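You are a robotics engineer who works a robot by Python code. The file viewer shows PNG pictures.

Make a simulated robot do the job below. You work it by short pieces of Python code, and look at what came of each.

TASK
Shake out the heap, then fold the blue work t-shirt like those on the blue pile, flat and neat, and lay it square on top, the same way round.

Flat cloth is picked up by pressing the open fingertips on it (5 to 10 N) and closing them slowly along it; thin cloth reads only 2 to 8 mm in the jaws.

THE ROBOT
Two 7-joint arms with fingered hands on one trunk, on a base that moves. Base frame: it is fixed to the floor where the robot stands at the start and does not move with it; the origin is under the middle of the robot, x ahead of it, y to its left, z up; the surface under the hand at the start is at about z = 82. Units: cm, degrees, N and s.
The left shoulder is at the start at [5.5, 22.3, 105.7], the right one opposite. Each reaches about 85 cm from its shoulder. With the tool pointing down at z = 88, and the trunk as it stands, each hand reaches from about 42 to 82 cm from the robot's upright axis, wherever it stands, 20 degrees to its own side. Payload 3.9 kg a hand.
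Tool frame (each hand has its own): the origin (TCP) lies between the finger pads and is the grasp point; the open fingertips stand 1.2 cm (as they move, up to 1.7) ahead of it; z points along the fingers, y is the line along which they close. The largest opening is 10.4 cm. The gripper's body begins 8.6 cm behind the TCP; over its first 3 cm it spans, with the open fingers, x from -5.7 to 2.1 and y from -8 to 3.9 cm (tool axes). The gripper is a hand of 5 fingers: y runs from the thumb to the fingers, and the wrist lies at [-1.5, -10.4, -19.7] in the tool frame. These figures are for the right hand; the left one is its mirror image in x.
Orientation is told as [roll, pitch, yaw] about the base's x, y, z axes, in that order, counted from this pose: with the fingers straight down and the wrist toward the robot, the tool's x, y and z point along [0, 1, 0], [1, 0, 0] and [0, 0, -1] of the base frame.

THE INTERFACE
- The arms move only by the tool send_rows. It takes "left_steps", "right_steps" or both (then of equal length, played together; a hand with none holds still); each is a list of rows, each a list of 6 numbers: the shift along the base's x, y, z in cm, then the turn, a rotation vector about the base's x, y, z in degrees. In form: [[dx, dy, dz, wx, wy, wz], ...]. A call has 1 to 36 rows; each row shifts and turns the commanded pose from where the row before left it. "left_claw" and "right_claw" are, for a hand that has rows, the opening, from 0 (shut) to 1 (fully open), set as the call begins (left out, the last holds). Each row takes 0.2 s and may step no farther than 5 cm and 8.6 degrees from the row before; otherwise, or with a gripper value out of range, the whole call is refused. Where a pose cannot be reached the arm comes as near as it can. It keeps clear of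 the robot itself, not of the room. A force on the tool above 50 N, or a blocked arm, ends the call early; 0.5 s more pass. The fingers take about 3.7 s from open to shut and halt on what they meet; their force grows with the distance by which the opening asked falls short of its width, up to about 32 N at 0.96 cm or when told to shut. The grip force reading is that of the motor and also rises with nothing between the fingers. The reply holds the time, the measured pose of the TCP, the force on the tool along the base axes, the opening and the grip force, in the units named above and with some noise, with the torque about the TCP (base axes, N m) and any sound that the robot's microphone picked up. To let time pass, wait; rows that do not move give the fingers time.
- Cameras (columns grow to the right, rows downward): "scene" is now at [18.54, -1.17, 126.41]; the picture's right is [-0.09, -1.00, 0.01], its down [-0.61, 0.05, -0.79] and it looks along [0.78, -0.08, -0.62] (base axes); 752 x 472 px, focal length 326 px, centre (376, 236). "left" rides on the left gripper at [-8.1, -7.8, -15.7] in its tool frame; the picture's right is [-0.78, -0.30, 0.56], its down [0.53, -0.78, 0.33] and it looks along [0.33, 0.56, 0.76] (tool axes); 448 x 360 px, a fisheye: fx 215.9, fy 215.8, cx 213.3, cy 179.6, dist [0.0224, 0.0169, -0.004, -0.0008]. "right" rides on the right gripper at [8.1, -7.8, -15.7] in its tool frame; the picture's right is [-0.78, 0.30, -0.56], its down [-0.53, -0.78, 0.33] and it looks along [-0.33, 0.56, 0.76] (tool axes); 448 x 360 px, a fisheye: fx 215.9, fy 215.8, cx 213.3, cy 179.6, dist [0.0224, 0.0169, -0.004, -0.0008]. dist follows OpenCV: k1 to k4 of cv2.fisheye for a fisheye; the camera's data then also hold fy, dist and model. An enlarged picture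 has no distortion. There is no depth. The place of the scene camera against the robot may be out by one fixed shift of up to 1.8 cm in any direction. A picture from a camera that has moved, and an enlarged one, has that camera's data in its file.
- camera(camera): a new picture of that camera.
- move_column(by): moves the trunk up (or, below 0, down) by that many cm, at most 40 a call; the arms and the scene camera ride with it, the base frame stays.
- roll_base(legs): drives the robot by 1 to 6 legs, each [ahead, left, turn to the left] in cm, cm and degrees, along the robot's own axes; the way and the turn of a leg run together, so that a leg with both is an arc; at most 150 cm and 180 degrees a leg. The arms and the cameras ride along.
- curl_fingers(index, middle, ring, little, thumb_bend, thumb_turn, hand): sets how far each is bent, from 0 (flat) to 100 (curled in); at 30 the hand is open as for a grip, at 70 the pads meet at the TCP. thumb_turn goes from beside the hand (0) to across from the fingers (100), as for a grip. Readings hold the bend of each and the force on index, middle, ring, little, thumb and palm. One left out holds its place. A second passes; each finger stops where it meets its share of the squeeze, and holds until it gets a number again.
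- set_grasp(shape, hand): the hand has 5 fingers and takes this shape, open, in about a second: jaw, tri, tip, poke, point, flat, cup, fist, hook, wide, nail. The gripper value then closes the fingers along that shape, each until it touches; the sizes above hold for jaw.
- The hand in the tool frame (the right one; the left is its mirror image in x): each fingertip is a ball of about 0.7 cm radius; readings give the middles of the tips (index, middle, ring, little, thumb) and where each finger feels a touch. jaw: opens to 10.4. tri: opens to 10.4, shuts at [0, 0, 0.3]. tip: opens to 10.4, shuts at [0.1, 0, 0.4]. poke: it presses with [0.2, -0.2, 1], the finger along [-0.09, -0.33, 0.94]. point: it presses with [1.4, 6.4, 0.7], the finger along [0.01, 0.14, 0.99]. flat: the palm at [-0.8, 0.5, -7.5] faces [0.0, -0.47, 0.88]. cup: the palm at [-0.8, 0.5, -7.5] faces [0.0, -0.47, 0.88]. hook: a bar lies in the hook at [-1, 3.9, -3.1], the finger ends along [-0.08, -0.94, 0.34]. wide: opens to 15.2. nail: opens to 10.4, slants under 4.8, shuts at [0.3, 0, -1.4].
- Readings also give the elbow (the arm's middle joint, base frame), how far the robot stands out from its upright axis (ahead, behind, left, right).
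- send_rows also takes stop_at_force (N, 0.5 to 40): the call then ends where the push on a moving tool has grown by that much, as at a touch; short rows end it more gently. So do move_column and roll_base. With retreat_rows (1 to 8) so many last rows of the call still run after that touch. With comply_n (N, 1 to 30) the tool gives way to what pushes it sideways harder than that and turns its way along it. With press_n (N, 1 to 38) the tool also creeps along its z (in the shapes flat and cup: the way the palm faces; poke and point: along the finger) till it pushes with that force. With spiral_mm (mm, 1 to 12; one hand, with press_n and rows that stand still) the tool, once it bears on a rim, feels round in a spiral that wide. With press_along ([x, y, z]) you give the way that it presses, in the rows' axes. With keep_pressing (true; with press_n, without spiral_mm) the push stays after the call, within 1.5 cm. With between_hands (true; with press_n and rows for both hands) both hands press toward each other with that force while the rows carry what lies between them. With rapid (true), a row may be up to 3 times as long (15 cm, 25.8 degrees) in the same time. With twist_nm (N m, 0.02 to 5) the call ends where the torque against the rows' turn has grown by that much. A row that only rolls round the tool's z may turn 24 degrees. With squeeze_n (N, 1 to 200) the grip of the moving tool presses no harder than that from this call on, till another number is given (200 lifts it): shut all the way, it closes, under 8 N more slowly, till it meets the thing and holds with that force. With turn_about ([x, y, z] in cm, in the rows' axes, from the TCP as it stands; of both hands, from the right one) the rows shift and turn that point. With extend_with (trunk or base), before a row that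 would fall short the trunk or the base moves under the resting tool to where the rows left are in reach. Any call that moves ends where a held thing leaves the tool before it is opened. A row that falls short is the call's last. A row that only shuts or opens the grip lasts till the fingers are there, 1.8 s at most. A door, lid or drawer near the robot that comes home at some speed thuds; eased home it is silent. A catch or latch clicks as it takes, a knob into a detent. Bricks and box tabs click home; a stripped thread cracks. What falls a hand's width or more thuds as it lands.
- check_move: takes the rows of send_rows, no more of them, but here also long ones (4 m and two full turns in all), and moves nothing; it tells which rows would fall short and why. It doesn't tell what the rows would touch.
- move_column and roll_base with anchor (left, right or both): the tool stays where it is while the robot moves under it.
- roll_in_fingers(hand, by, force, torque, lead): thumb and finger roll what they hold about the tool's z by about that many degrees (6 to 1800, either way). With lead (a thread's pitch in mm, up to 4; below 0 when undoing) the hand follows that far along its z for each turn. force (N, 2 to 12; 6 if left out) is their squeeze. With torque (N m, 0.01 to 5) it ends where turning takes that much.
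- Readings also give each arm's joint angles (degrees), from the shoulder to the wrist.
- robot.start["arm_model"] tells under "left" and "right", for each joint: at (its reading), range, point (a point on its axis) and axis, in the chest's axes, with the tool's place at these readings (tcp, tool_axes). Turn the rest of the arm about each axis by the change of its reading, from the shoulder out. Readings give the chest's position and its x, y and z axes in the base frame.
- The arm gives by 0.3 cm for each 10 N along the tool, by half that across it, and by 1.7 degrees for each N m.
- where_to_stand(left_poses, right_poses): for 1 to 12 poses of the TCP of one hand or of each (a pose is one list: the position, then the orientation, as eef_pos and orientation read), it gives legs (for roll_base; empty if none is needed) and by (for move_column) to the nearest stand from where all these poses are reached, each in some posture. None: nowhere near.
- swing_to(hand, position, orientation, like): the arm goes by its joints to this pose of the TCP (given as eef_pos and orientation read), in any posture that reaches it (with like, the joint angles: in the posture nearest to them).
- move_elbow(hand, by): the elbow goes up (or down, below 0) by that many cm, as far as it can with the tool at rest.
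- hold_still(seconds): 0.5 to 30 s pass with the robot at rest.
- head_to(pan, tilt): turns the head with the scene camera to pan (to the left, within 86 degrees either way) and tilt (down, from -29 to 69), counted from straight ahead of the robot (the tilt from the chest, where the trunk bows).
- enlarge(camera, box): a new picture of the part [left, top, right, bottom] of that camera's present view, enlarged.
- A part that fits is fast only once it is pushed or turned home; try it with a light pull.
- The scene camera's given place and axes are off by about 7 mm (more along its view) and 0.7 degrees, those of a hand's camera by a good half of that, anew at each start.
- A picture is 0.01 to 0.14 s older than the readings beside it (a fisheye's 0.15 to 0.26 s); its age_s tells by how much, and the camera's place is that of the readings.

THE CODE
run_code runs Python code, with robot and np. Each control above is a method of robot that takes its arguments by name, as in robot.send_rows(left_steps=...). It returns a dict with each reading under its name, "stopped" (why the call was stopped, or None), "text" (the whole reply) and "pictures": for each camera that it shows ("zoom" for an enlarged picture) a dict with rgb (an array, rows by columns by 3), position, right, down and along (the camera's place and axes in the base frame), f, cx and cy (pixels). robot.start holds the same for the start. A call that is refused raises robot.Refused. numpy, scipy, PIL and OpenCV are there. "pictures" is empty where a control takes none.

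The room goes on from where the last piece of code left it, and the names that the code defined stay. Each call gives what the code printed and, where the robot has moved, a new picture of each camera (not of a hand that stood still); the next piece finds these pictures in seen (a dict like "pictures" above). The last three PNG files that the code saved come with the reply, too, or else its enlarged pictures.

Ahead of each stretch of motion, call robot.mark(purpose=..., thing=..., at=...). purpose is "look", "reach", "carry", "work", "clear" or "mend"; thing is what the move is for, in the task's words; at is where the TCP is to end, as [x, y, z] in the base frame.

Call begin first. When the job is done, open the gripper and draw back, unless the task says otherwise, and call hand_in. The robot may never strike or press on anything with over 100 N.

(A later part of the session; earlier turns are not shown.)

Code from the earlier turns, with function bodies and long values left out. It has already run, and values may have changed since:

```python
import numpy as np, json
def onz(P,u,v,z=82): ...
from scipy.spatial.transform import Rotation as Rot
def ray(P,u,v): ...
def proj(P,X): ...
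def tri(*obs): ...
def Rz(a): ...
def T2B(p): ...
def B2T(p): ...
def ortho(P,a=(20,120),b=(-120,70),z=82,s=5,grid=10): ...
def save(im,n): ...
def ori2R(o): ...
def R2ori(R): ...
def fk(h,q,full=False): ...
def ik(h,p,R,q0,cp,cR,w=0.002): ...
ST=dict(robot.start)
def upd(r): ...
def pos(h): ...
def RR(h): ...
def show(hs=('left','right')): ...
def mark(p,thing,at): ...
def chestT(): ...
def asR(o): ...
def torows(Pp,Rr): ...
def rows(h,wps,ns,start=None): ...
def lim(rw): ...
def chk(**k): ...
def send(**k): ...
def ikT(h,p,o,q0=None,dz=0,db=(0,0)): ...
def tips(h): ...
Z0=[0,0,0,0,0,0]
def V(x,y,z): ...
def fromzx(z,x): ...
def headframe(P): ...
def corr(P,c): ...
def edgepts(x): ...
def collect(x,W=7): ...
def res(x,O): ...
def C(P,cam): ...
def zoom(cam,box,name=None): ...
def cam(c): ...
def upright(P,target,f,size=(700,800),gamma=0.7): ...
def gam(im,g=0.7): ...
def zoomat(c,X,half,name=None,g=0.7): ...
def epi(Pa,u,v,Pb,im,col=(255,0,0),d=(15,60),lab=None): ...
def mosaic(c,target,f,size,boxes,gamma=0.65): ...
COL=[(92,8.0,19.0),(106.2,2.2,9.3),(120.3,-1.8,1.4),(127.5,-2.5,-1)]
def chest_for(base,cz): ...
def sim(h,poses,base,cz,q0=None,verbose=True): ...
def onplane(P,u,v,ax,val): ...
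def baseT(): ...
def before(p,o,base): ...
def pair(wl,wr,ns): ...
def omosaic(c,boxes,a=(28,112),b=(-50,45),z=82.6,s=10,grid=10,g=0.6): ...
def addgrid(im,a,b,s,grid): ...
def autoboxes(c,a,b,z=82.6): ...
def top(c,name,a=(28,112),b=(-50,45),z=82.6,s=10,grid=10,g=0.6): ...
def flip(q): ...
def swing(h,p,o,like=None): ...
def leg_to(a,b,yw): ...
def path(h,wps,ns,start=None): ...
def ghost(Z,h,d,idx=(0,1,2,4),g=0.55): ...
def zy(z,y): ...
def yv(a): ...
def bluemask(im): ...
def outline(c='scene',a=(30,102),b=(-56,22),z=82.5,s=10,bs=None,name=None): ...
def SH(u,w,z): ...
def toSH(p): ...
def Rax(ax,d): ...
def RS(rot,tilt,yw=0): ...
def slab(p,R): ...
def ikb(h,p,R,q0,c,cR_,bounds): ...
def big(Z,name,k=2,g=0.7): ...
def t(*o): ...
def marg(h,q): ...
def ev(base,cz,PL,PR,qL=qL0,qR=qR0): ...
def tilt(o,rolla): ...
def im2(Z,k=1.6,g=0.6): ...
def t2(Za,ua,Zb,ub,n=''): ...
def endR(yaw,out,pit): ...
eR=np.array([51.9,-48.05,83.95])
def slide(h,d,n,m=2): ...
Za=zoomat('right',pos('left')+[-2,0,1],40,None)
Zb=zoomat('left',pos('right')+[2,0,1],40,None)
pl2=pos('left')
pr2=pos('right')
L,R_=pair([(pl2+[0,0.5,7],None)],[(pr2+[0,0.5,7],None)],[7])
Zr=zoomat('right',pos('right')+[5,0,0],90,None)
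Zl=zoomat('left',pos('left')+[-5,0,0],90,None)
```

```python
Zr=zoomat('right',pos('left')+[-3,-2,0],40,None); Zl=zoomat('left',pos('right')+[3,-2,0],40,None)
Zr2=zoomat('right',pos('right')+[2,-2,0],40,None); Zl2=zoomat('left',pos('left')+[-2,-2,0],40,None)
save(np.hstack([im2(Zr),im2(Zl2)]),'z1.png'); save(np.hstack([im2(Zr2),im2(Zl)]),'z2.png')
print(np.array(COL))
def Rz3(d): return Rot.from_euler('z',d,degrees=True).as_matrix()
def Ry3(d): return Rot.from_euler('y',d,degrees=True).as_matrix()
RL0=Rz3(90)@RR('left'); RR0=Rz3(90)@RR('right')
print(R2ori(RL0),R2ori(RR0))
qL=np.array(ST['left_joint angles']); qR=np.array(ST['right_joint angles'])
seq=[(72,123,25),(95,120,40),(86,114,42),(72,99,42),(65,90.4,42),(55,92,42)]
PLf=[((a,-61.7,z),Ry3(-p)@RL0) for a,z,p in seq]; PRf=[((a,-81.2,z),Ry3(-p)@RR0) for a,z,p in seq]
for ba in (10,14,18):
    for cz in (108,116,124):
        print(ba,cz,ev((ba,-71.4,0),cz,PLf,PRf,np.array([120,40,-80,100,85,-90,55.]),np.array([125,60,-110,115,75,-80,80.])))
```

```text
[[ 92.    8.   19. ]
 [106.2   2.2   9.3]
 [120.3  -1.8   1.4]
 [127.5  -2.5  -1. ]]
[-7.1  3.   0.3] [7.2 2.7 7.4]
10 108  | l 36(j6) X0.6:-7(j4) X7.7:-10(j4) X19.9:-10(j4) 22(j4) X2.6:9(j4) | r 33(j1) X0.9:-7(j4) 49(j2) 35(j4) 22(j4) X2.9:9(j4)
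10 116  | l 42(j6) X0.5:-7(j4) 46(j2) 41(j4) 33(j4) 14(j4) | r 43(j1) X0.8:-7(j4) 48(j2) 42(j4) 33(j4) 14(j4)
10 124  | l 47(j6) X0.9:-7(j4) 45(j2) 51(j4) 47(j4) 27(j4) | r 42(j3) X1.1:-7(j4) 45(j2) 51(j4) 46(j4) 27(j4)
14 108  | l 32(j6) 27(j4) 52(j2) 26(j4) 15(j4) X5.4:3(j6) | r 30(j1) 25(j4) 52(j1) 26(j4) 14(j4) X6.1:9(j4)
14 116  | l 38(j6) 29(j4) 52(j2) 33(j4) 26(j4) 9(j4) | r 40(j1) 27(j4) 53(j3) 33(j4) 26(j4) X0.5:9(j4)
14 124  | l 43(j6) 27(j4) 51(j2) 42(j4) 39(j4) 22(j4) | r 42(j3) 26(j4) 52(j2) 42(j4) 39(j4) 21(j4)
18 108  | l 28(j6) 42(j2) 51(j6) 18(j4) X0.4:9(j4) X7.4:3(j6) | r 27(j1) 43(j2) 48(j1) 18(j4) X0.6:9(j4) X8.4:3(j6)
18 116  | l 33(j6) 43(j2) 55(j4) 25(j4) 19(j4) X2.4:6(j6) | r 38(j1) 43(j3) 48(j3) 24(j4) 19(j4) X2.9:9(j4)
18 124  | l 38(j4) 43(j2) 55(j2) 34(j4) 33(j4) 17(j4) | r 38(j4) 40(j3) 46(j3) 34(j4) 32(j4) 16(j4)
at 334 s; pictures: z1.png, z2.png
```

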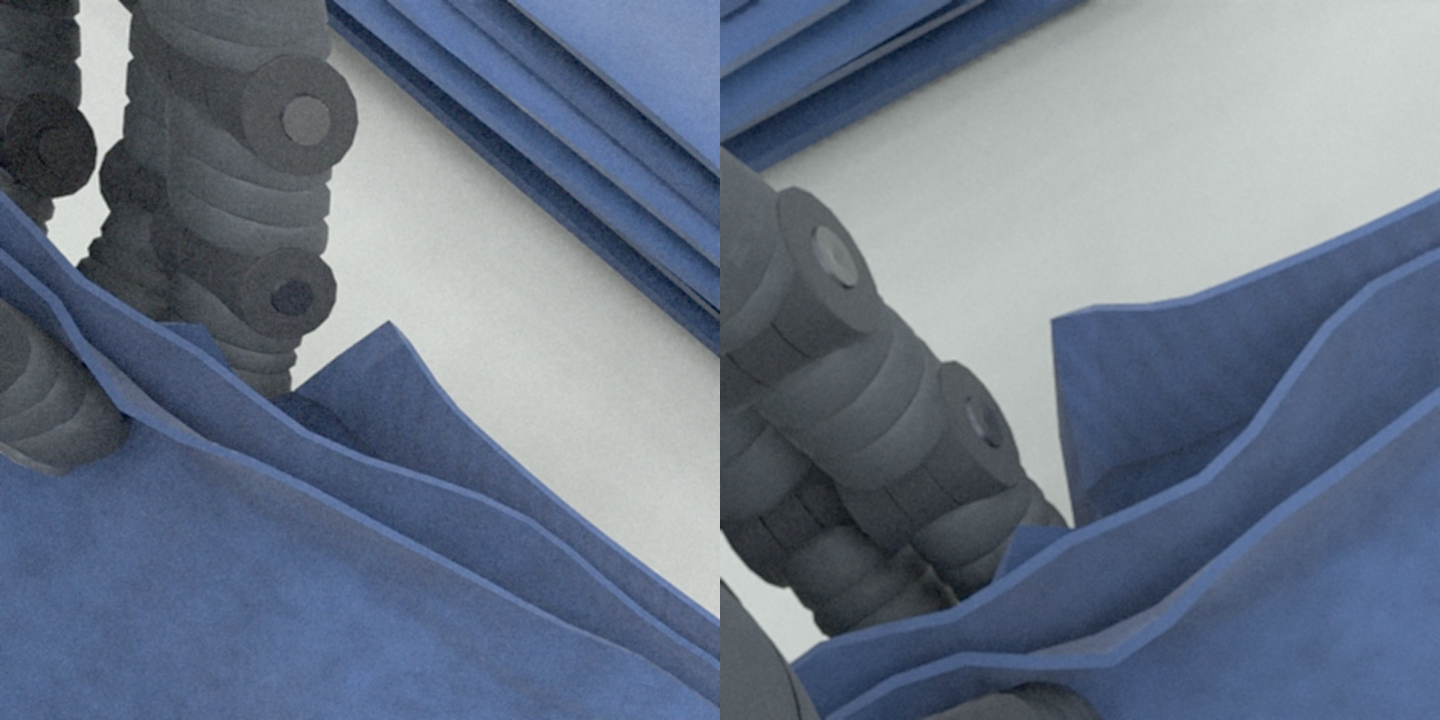

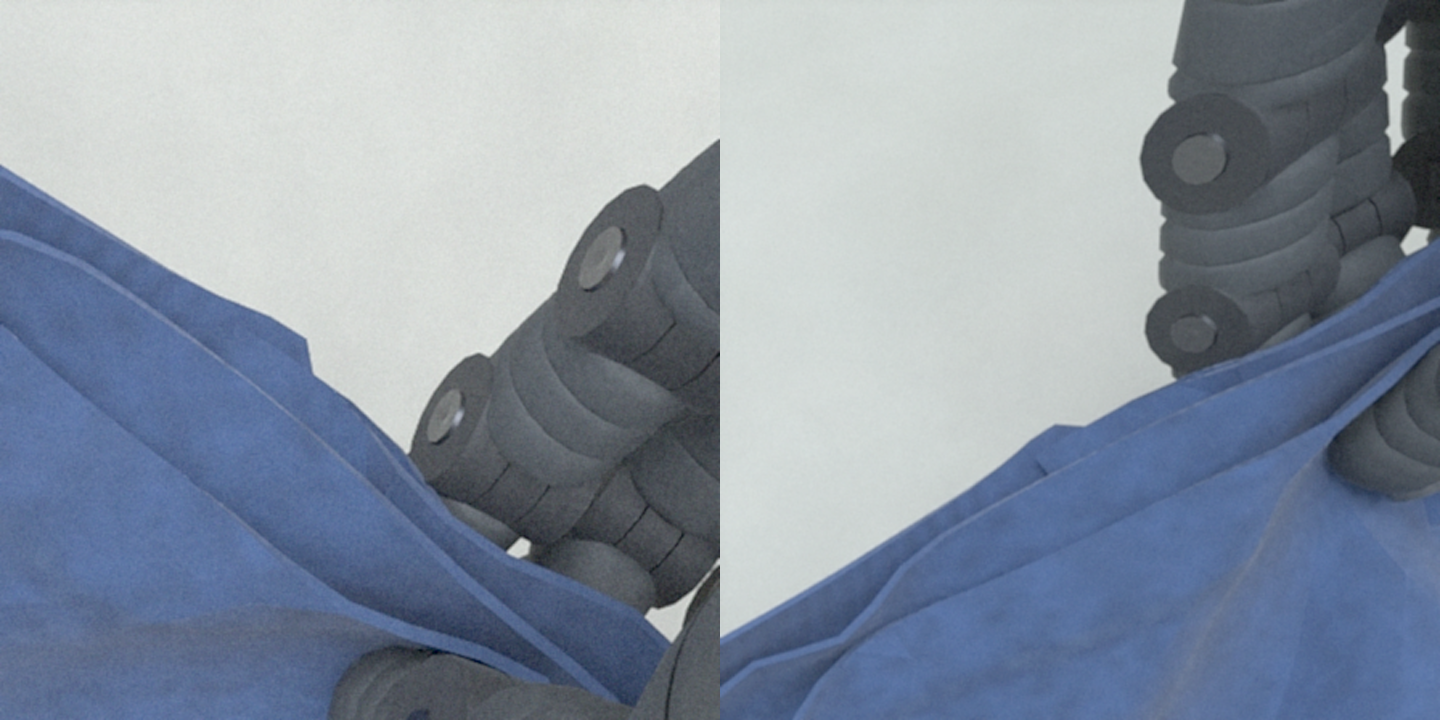

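```python
t2(Zr,(388,321),Zl2,(1052,319),'far neck pt'); t2(Zr2,(305,338),Zl,(1056,425),'near neck pt')
mid=(pos('left')+pos('right'))/2; dl=pos('left')-mid; RLg=RR('left'); RRg=RR('right'); print(mid,dl)
def both(m,yaw,pit,spread=0):
    R=Rz3(yaw)@Rot.from_euler('x',-pit,degrees=True).as_matrix()
    d=Rz3(yaw)@(dl*(1+spread/19.5))
    return (np.array(m)+d,R@RLg),(np.array(m)-d,R@RRg)
print(both(mid,90,40)[0][1][:,2].round(2))
c=baseT()
# stage 1 by arms with trunk as is; stage 2 column; stage 3 turn
for nm,cz,ps in (('arms',108,[both((61.4,-40,97),0,5),both((61.4,-34,103),0,10)]),('col',124,[both((61.4,-34,119),0,10),both((60,-42,122),15,15),both((56,-52,123),30,20),both((53,-56,123),43.7,25)])):
    print(nm,ev(c,cz,[p[0] for p in ps],[p[1] for p in ps],qL,qR))
```

```text
far neck pt [ 68.9 -46.6  91.6] [0.11, 0.11]
near neck pt [ 54.4 -46.7  90.7] [0.1, 0.1]
[ 61.35 -44.82  90.48] [9.77 0.38 0.02]
[ 0.6  -0.12 -0.79]
arms  | l 37(j6) 35(j6) | r 15(j6) 7(j6)
col  | l 35(j6) 43(j6) 43(j6) 32(j6) | r 7(j2) 24(j6) 42(j3) 40(j3)
at 334 s; pictures: none, as the robot has not moved
```

```python
w=[both((61.4,-42,97),0,5),both((61.4,-37.5,104.5),0,10)]
L,R_=pair([x[0] for x in w],[x[1] for x in w],[5,6])
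r=robot.check_move(left_steps=L,right_steps=R_); print(r['text'][:200])
if 'every row is in reach' in r['text']:
    mark('carry','blue work t-shirt',w[1][1][0]+[0,0,16])
    send(left_steps=L,right_steps=R_,left_claw=0,right_claw=0,squeeze_n=28); show()
    Zr=zoomat('right',pos('right')+[5,0,0],90,None); big(Zr,'z2.png'); Zl=zoomat('left',pos('left')+[-5,0,0],90,None); big(Zl,'z3.png')
    Zs=zoomat('scene',(55,-36,94),120,'z1.png')
```

```text
every row is in reach
left fingertips at the last pose, as now bent (base frame): [[79.3, -12.0, 104.3], [80.8, -11.6, 104.1], [82.2, -10.3, 104.1], [83.6, -9.8, 105.3], [79.1, -10.0, 104.2]]
right fi
left T [ 71.2 -37.1 104.5] ori [ -7.  -7. -90.] gap 0.0 grip 28.2 F [-0.1, -0.1, -0.5] ff [0.0, 0.0, 0.1, 0.0, 0.1, 0.1] q [93, 50, -53, 79, 98, -82, -13]
right T [ 51.7 -37.9 104.5] ori [  6.  -7. -83.] gap 0.0 grip 27.9 F [0.5, 0.6, -0.9] ff [0.0, 0.0, 0.1, 0.0, 0.0, 0.0] q [130, -11, -93, 83, 84, -108, 125]
base T [ 12.3 -13.5] -46.3 chest [ 13.  -14.  107.9] bow 7.9 trunk [-19.7, 19.4] out [64.0, 42.0, 54.0, 28.0] t 336.8
at 338 s; pictures: scene, right, left, z2.png, z3.png, z1.png
```

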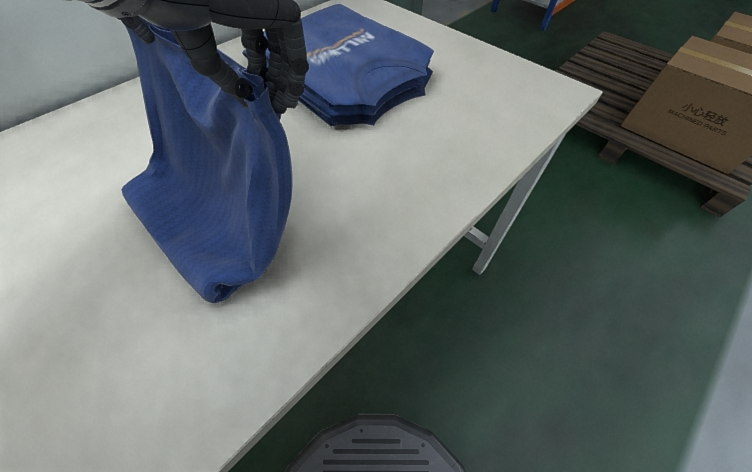

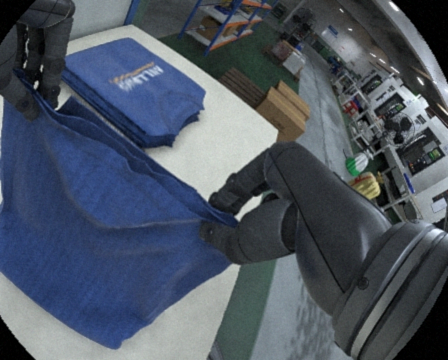

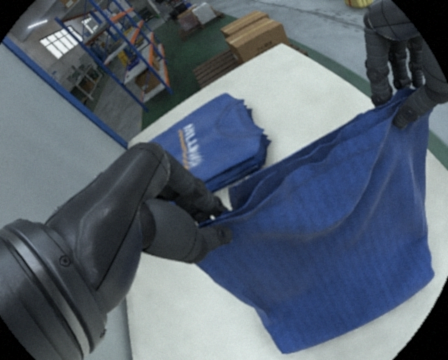

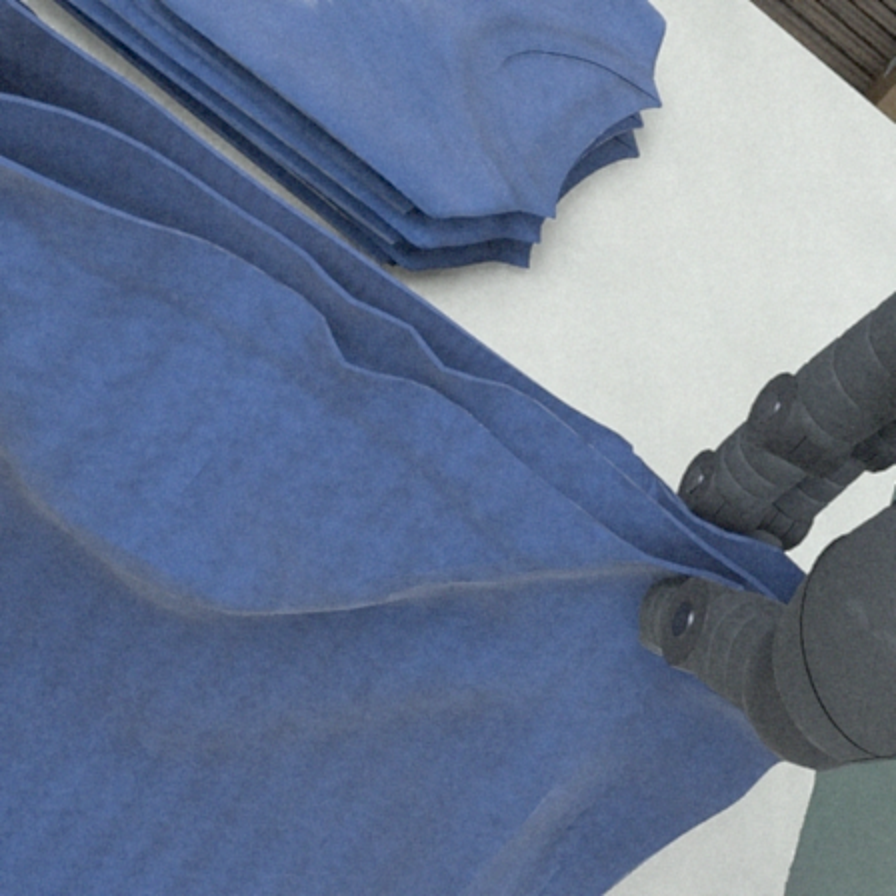

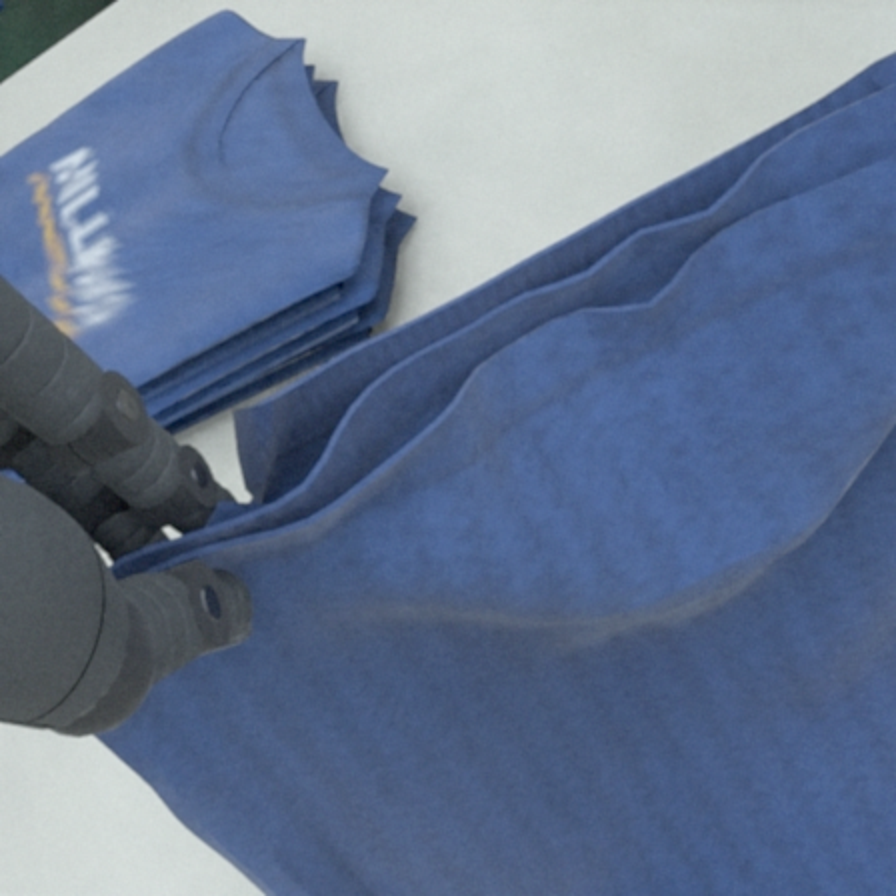

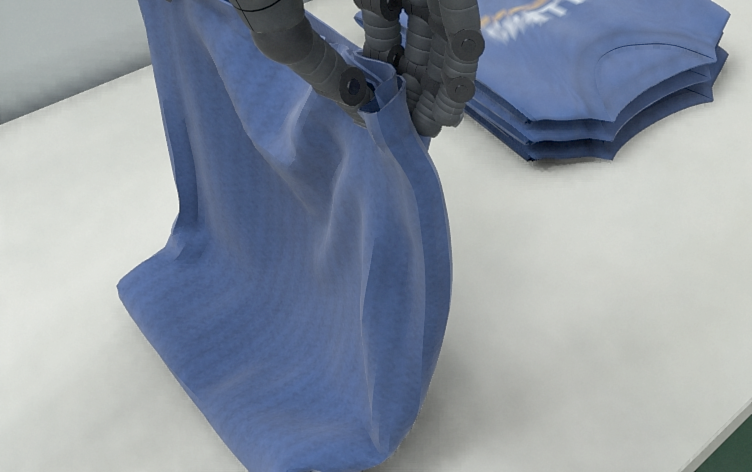

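```python
top('right','top1.png',a=(52,104),b=(-95,-48),z=88,s=14,grid=5)
upd(robot.move_column(by=16.5)); show()
Zr=zoomat('right',pos('right')+[8,0,-10],150,None); big(Zr,'z2.png')
Zs=zoomat('scene',(58,-37,104),130,'z1.png')
```

```text
left T [ 71.3 -37.2 120.9] ori [ -7.  -7. -90.] gap 0.0 grip 27.9 F [0.1, -0.1, -0.6] ff [0.1, 0.0, 0.0, 0.1, 0.1, 0.0] q [77, 37, -31, 68, 80, -92, -19]
right T [ 51.7 -37.9 121. ] ori [  6.  -7. -83.] gap 0.0 grip 28.1 F [0.6, 1.0, -1.0] ff [0.0, 0.0, 0.0, 0.0, 0.0, 0.1] q [109, -11, -84, 78, 65, -115, 117]
base T [ 12.3 -13.5] -46.3 chest [ 10.4 -11.3 124.8] bow 0.4 trunk [-36.2, 2.9] out [64.0, 32.0, 49.0, 28.0] t 340.4
at 341 s; pictures: scene, right, left, top1.png, z2.png, z1.png
```

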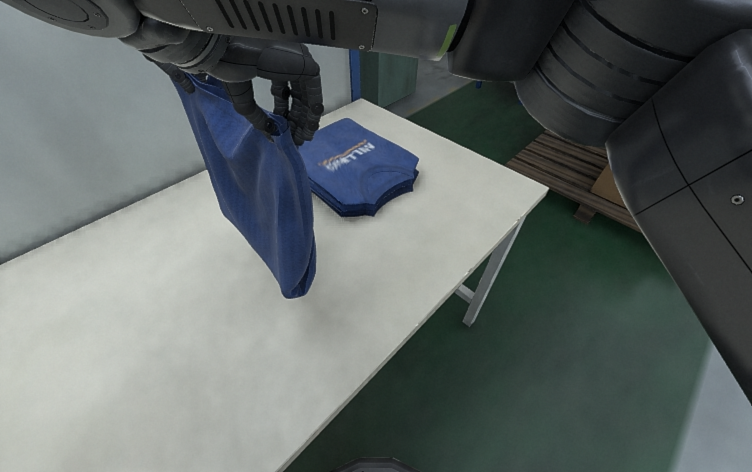

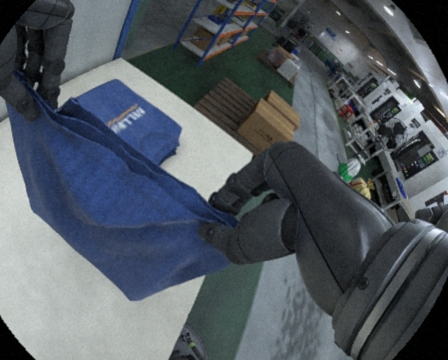

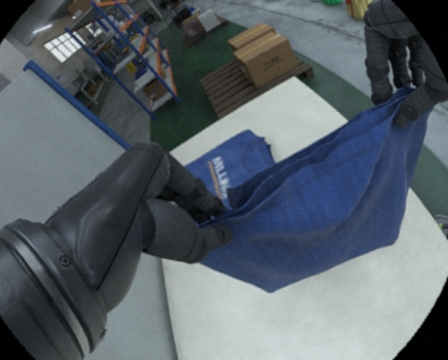

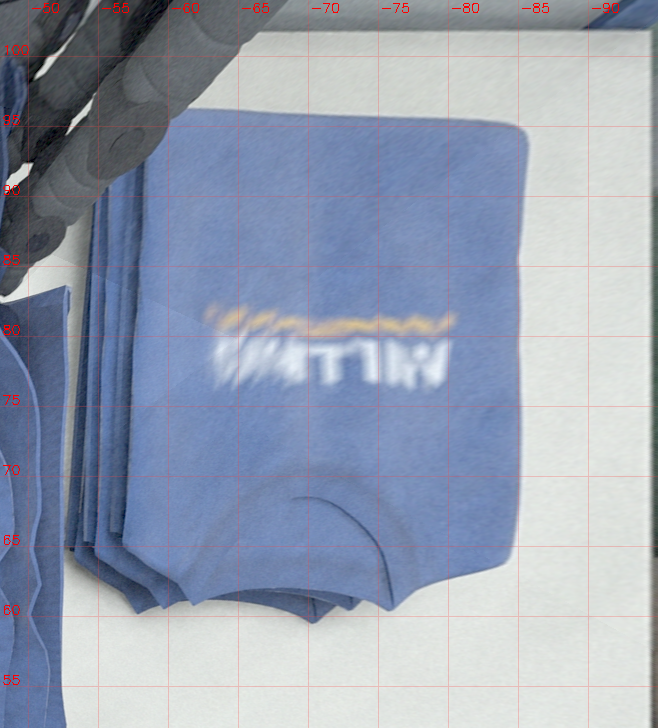

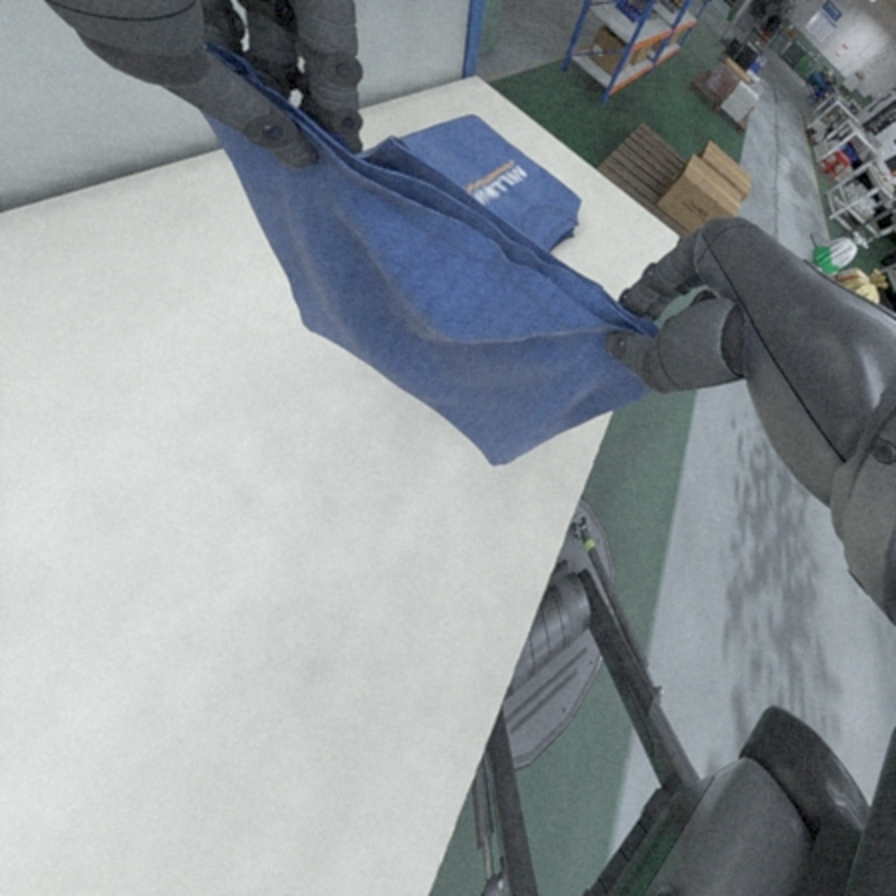

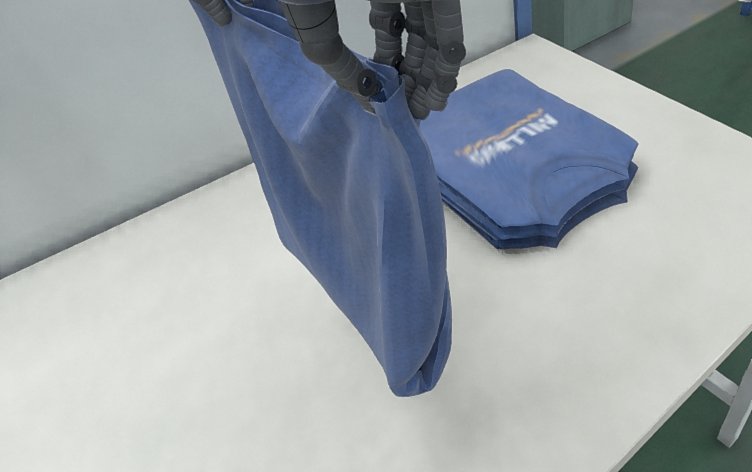

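```python
c=baseT(); fw=np.array(yv(c[2]))
m1=np.array([c[0],c[1],0])+63*fw+[0,0,124]
w=[both((60,-44,123.5),14,13),both(m1,90+c[2]-2.2,22)]
L,R_=pair([x[0] for x in w],[x[1] for x in w],[7,11])
r=robot.check_move(left_steps=L,right_steps=R_); print(lim(L),lim(R_),r['text'][:300])
if 'every row is in reach' in r['text']:
    mark('carry','blue work t-shirt',(78,-81,124))
    send(left_steps=L,right_steps=R_); show()
    Zr=zoomat('right',(pos('right')+pos('left'))/2+[0,0,-20],150,None); big(Zr,'z2.png')
    Zl=zoomat('left',(pos('right')+pos('left'))/2+[0,0,-20],150,None); big(Zl,'z3.png')
    Zs=zoomat('scene',(pos('right')+pos('left'))/2+[0,0,-17],130,'z1.png')
```

```text
(np.float64(1.4), np.float64(2.6), 18) (np.float64(2.1), np.float64(2.6), 18) every row is in reach
left fingertips at the last pose, as now bent (base frame): [[76.8, -29.1, 124.0], [78.0, -27.5, 123.7], [78.0, -25.7, 123.8], [78.6, -24.3, 124.9], [75.7, -27.7, 123.4]]
right fingertips at the last pose, as now bent (base frame): [[68.9, -45.2, 123.9], [68.4, -46.6, 123.7], [
left T [ 62.8 -52.3 124.2] ori [ -7. -19. -48.] gap 0.0 grip 28.2 F [0.0, -0.4, -0.5] ff [0.1, 0.1, 0.0, 0.0, 0.0, 0.1] q [80, 21, -46, 86, 37, -85, 43]
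right T [ 48.7 -65.8 124.1] ori [  4. -19. -41.] gap 0.0 grip 27.7 F [0.3, 0.8, -1.0] ff [0.0, 0.0, 0.0, 0.1, 0.0, 0.1] q [109, 32, -91, 86, 62, -61, 59]
base T [ 12.3 -13.5] -46.3 chest [ 10.2 -11.5 124.8] bow 0.4 trunk [-36.2, 2.9] out [67.0, 32.0, 41.0, 44.0] t 345.8
at 346 s; pictures: scene, right, left, z2.png, z3.png, z1.png
```

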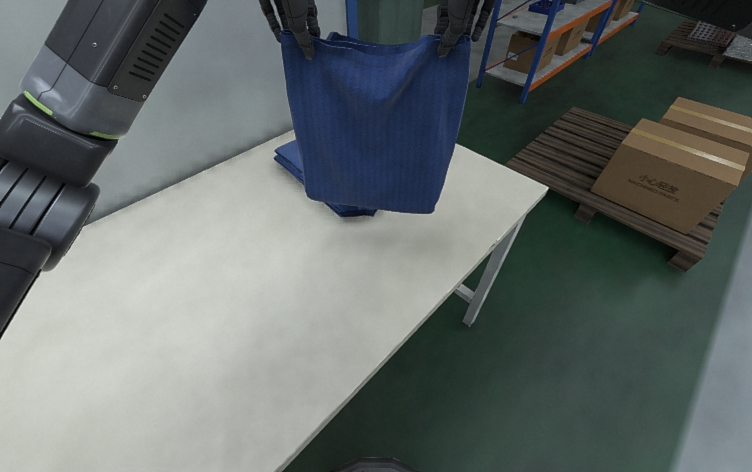

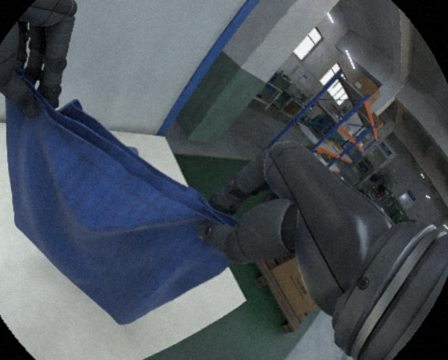

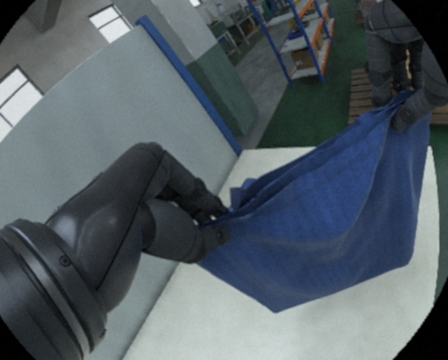

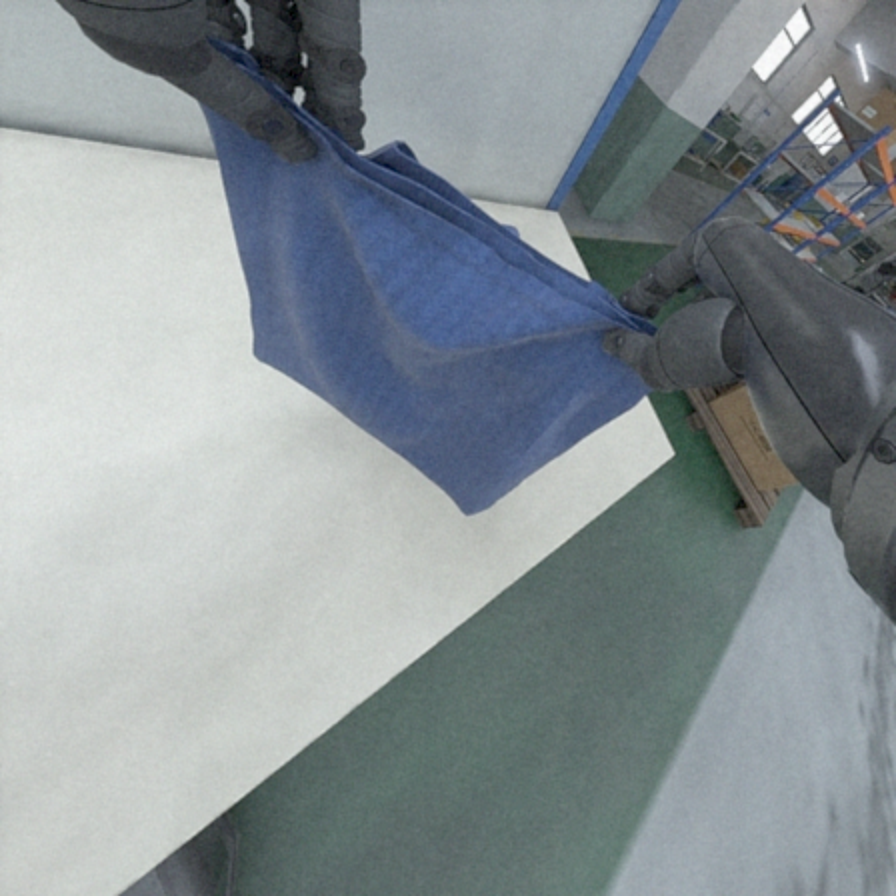

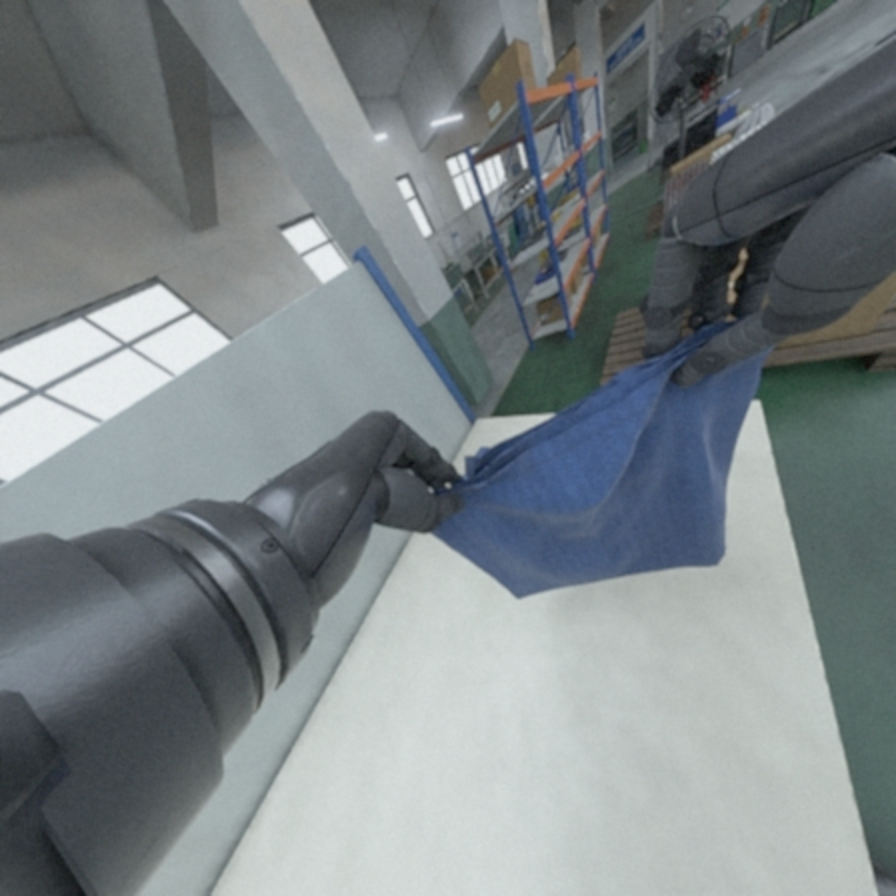

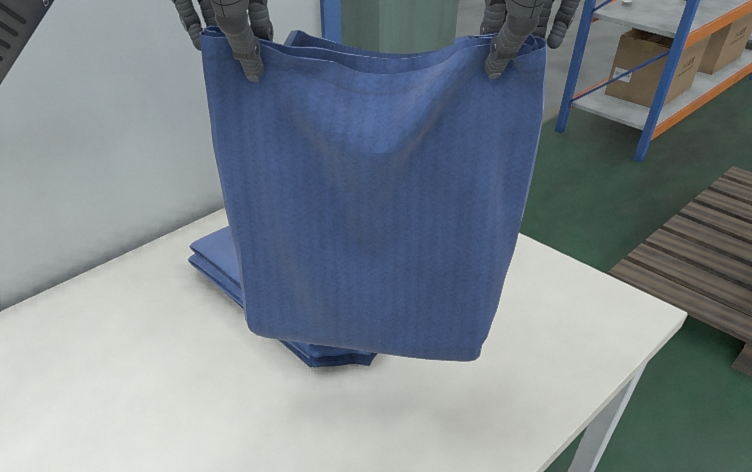

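```python
t((Zs,252,331),(Zr,257/2,358/2),(Zl,519/2,598/2))
t((Zs,477,359),(Zr,469/2,515/2),(Zl,720/2,564/2))
t((Zr,257/2,358/2),(Zl,519/2,598/2)); t((Zr,469/2,515/2),(Zl,720/2,564/2))
t((Zs,252,331),(Zl,519/2,598/2)); t((Zs,477,359),(Zr,469/2,515/2))
print(pos('left'),pos('right'))
```

```text
[ 64.2 -47.5  96.4] [0.05, 0.17, 0.16]
[ 43.2 -62.   96.4] [0.1, 0.19, 0.19]
[ 64.2 -47.5  96.4] [0.16, 0.16]
[ 43.2 -61.9  96.8] [0.18, 0.18]
[ 64.  -47.4  96.6] [0.04, 0.04]
[ 43.4 -62.2  96.1] [0.06, 0.06]
[ 62.76 -52.25 124.16] [ 48.7  -65.77 124.1 ]
at 346 s; pictures: none, as the robot has not moved
```

```python
mark('carry','blue work t-shirt',(78,-81.5,124))
upd(robot.roll_base(legs=[leg_to(15,-69.6,-2)])); show()
m=(pos('right')+pos('left'))/2; print(m)
Zr=zoomat('right',m+[-4,0,-27],90,None); big(Zr,'z2.png')
Zl=zoomat('left',m+[-4,0,-27],90,None); big(Zl,'z3.png')
Zs=zoomat('scene',m+[0,0,-22],130,'z1.png')
```

```text
left T [ 77.6 -61.9 124.2] ori [ -7. -19.  -4.] gap 0.0 grip 27.7 F [0.3, -0.4, -0.4] ff [0.0, 0.0, 0.0, 0.0, 0.0, 0.0] q [80, 21, -46, 86, 37, -85, 43]
right T [ 76.9 -81.4 124. ] ori [  4. -19.   4.] gap 0.0 grip 27.6 F [-0.4, 0.8, -0.9] ff [0.0, 0.0, 0.1, 0.0, 0.0, 0.0] q [109, 32, -91, 86, 62, -61, 59]
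base T [ 14.1 -69.3] -1.9 chest [ 11.4 -69.5 124.8] bow 0.4 trunk [-36.2, 2.9] out [67.0, 32.0, 41.0, 45.0] t 349.8
[ 77.25 -71.69 124.09]
at 351 s; pictures: scene, right, left, z2.png, z3.png, z1.png
```

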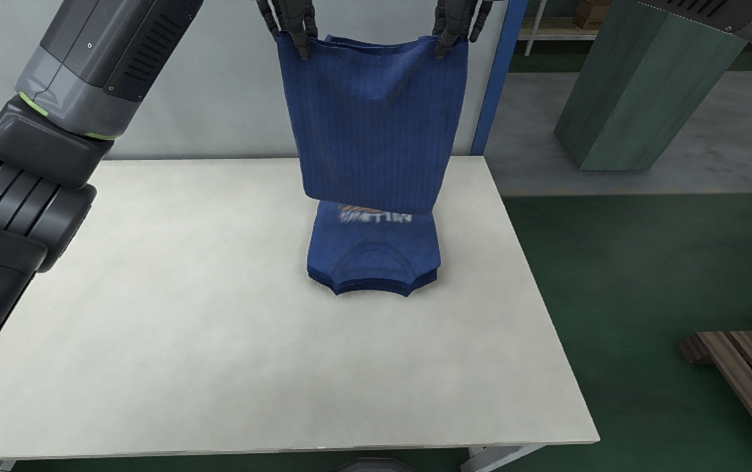

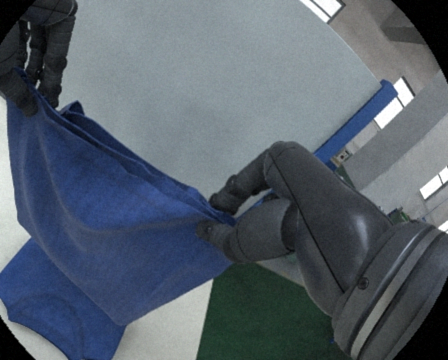

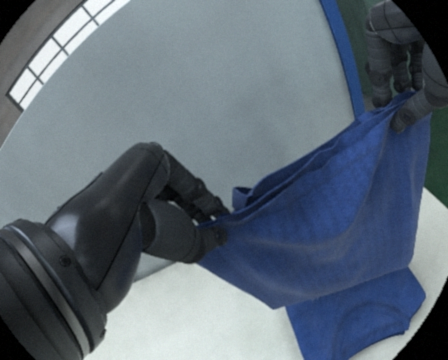

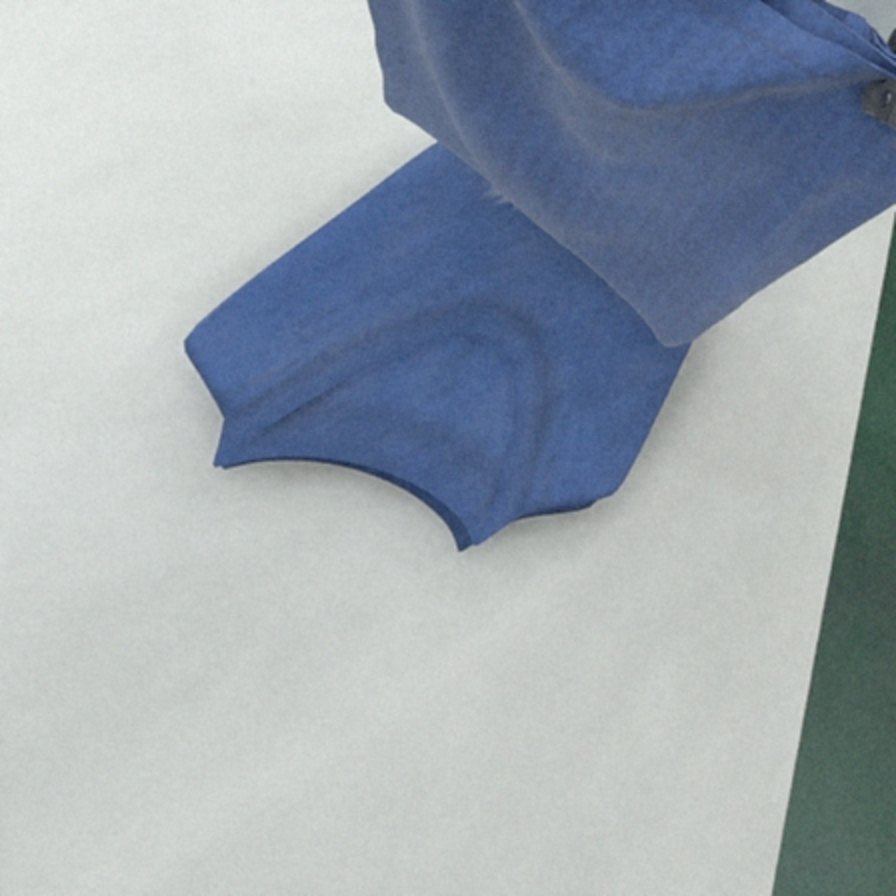

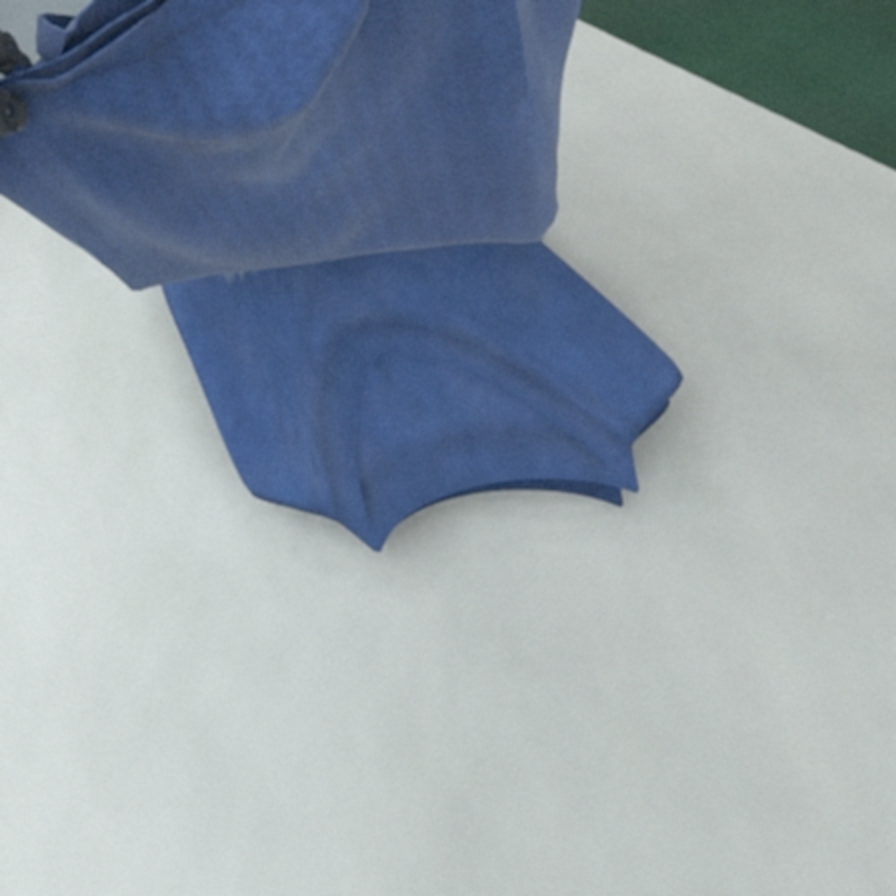

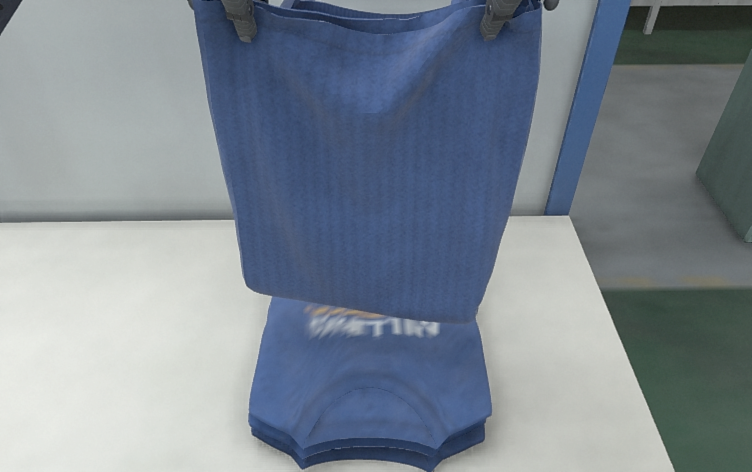

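```python
t((Zs,249,288),(Zr,387/2,104/2),(Zl,137/2,289/2))
t((Zs,474,320),(Zr,670/2,346/2),(Zl,550/2,236/2))
print('pile')
t((Zs,302,449),(Zr,215/2,466/2),(Zl,379/2,550/2))
t((Zs,437,449),(Zr,478/2,544/2),(Zl,637/2,491/2))
t((Zs,248,413),(Zr,185/2,343/2),(Zl,253/2,495/2))
t((Zs,492,415),(Zr,615/2,494/2),(Zl,682/2,377/2))
top('scene','top1.png',a=(52,104),b=(-95,-48),z=88,s=14,grid=5)
```

```text
[ 76.5 -57.1  95.8] [0.1, 0.46, 0.44]
[ 70.2 -82.3  96.5] [0.24, 0.33, 0.37]
pile
[ 60.8 -63.5  85.9] [0.38, 0.28, 0.21]
[ 60.4 -78.3  86.2] [0.28, 0.29, 0.17]
[ 64.5 -57.6  87.6] [0.58, 0.47, 0.28]
[ 63.7 -84.5  87.8] [0.18, 0.34, 0.22]
at 351 s; pictures: top1.png
```

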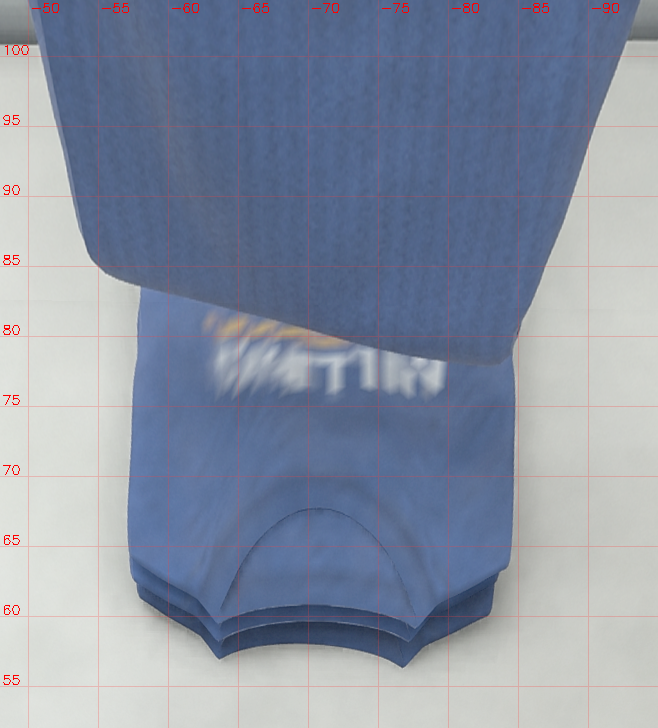

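```python
mark('carry','blue work t-shirt',(99.5,-83,117.8))
upd(robot.roll_base(legs=[leg_to(18.6,-69.8,-2)]))
print(baseT(),(pos('right')+pos('left'))/2)
w=[both((92,-72.8,121.5),90-2.2+3,32),both((98.3,-73.4,117.8),90-2.2+7,38)]
L,R_=pair([x[0] for x in w],[x[1] for x in w],[8,10])
r=robot.check_move(left_steps=L,right_steps=R_); print(lim(L),lim(R_),r['text'][:400])
if 'every row is in reach' in r['text']:
    send(left_steps=L+[Z0]*2,right_steps=R_+[Z0]*2); show()
    m=(pos('right')+pos('left'))/2; print(m)
    Zr=zoomat('right',m+[-4,0,-27],90,None); big(Zr,'z2.png')
    Zl=zoomat('left',m+[-4,0,-27],90,None); big(Zl,'z3.png')
    Zs=zoomat('scene',m+[-4,0,-24],70,'z1.png')
```

```text
[ 17.86 -69.71  -2.3 ] [ 81.85 -72.29 123.95]
(np.float64(1.4), np.float64(1.4), 18) (np.float64(1.7), np.float64(1.4), 18) every row is in reach
left fingertips at the last pose, as now bent (base frame): [[113.5, -27.9, 117.8], [113.1, -25.9, 117.6], [111.8, -24.8, 117.6], [110.6, -23.7, 118.5], [111.7, -27.5, 116.9]]
right fingertips at the last pose, as now bent (base frame): [[121.7, -43.9, 117.9], [122.3, -45.1, 117.7], [122.9, -47.2, 117.8], [123.4, -48.8, 118.9], [120.7, -44.8, 117.1]]
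left T [ 96.9 -63.7 117.8] ori [ -7. -35.   5.] gap 0.0 grip 27.8 F [0.3, -0.2, -0.1] ff [0.0, 0.0, 0.0, 0.0, 0.1, 0.0] q [77, 9, -51, 54, 10, -51, 50]
right T [ 99.3 -83.1 117.9] ori [  1. -35.  14.] gap 0.0 grip 27.8 F [-0.4, 0.8, -1.1] ff [0.0, 0.0, 0.0, 0.1, 0.0, 0.1] q [92, 11, -85, 33, 75, -22, 13]
base T [ 17.8 -69.7] -2.3 chest [ 15.9 -69.9 124.8] bow 0.4 trunk [-36.2, 2.9] out [84.0, 32.0, 34.0, 33.0] t 357.6
[ 98.12 -73.39 117.88]
at 358 s; pictures: scene, right, left, z2.png, z3.png, z1.png
```

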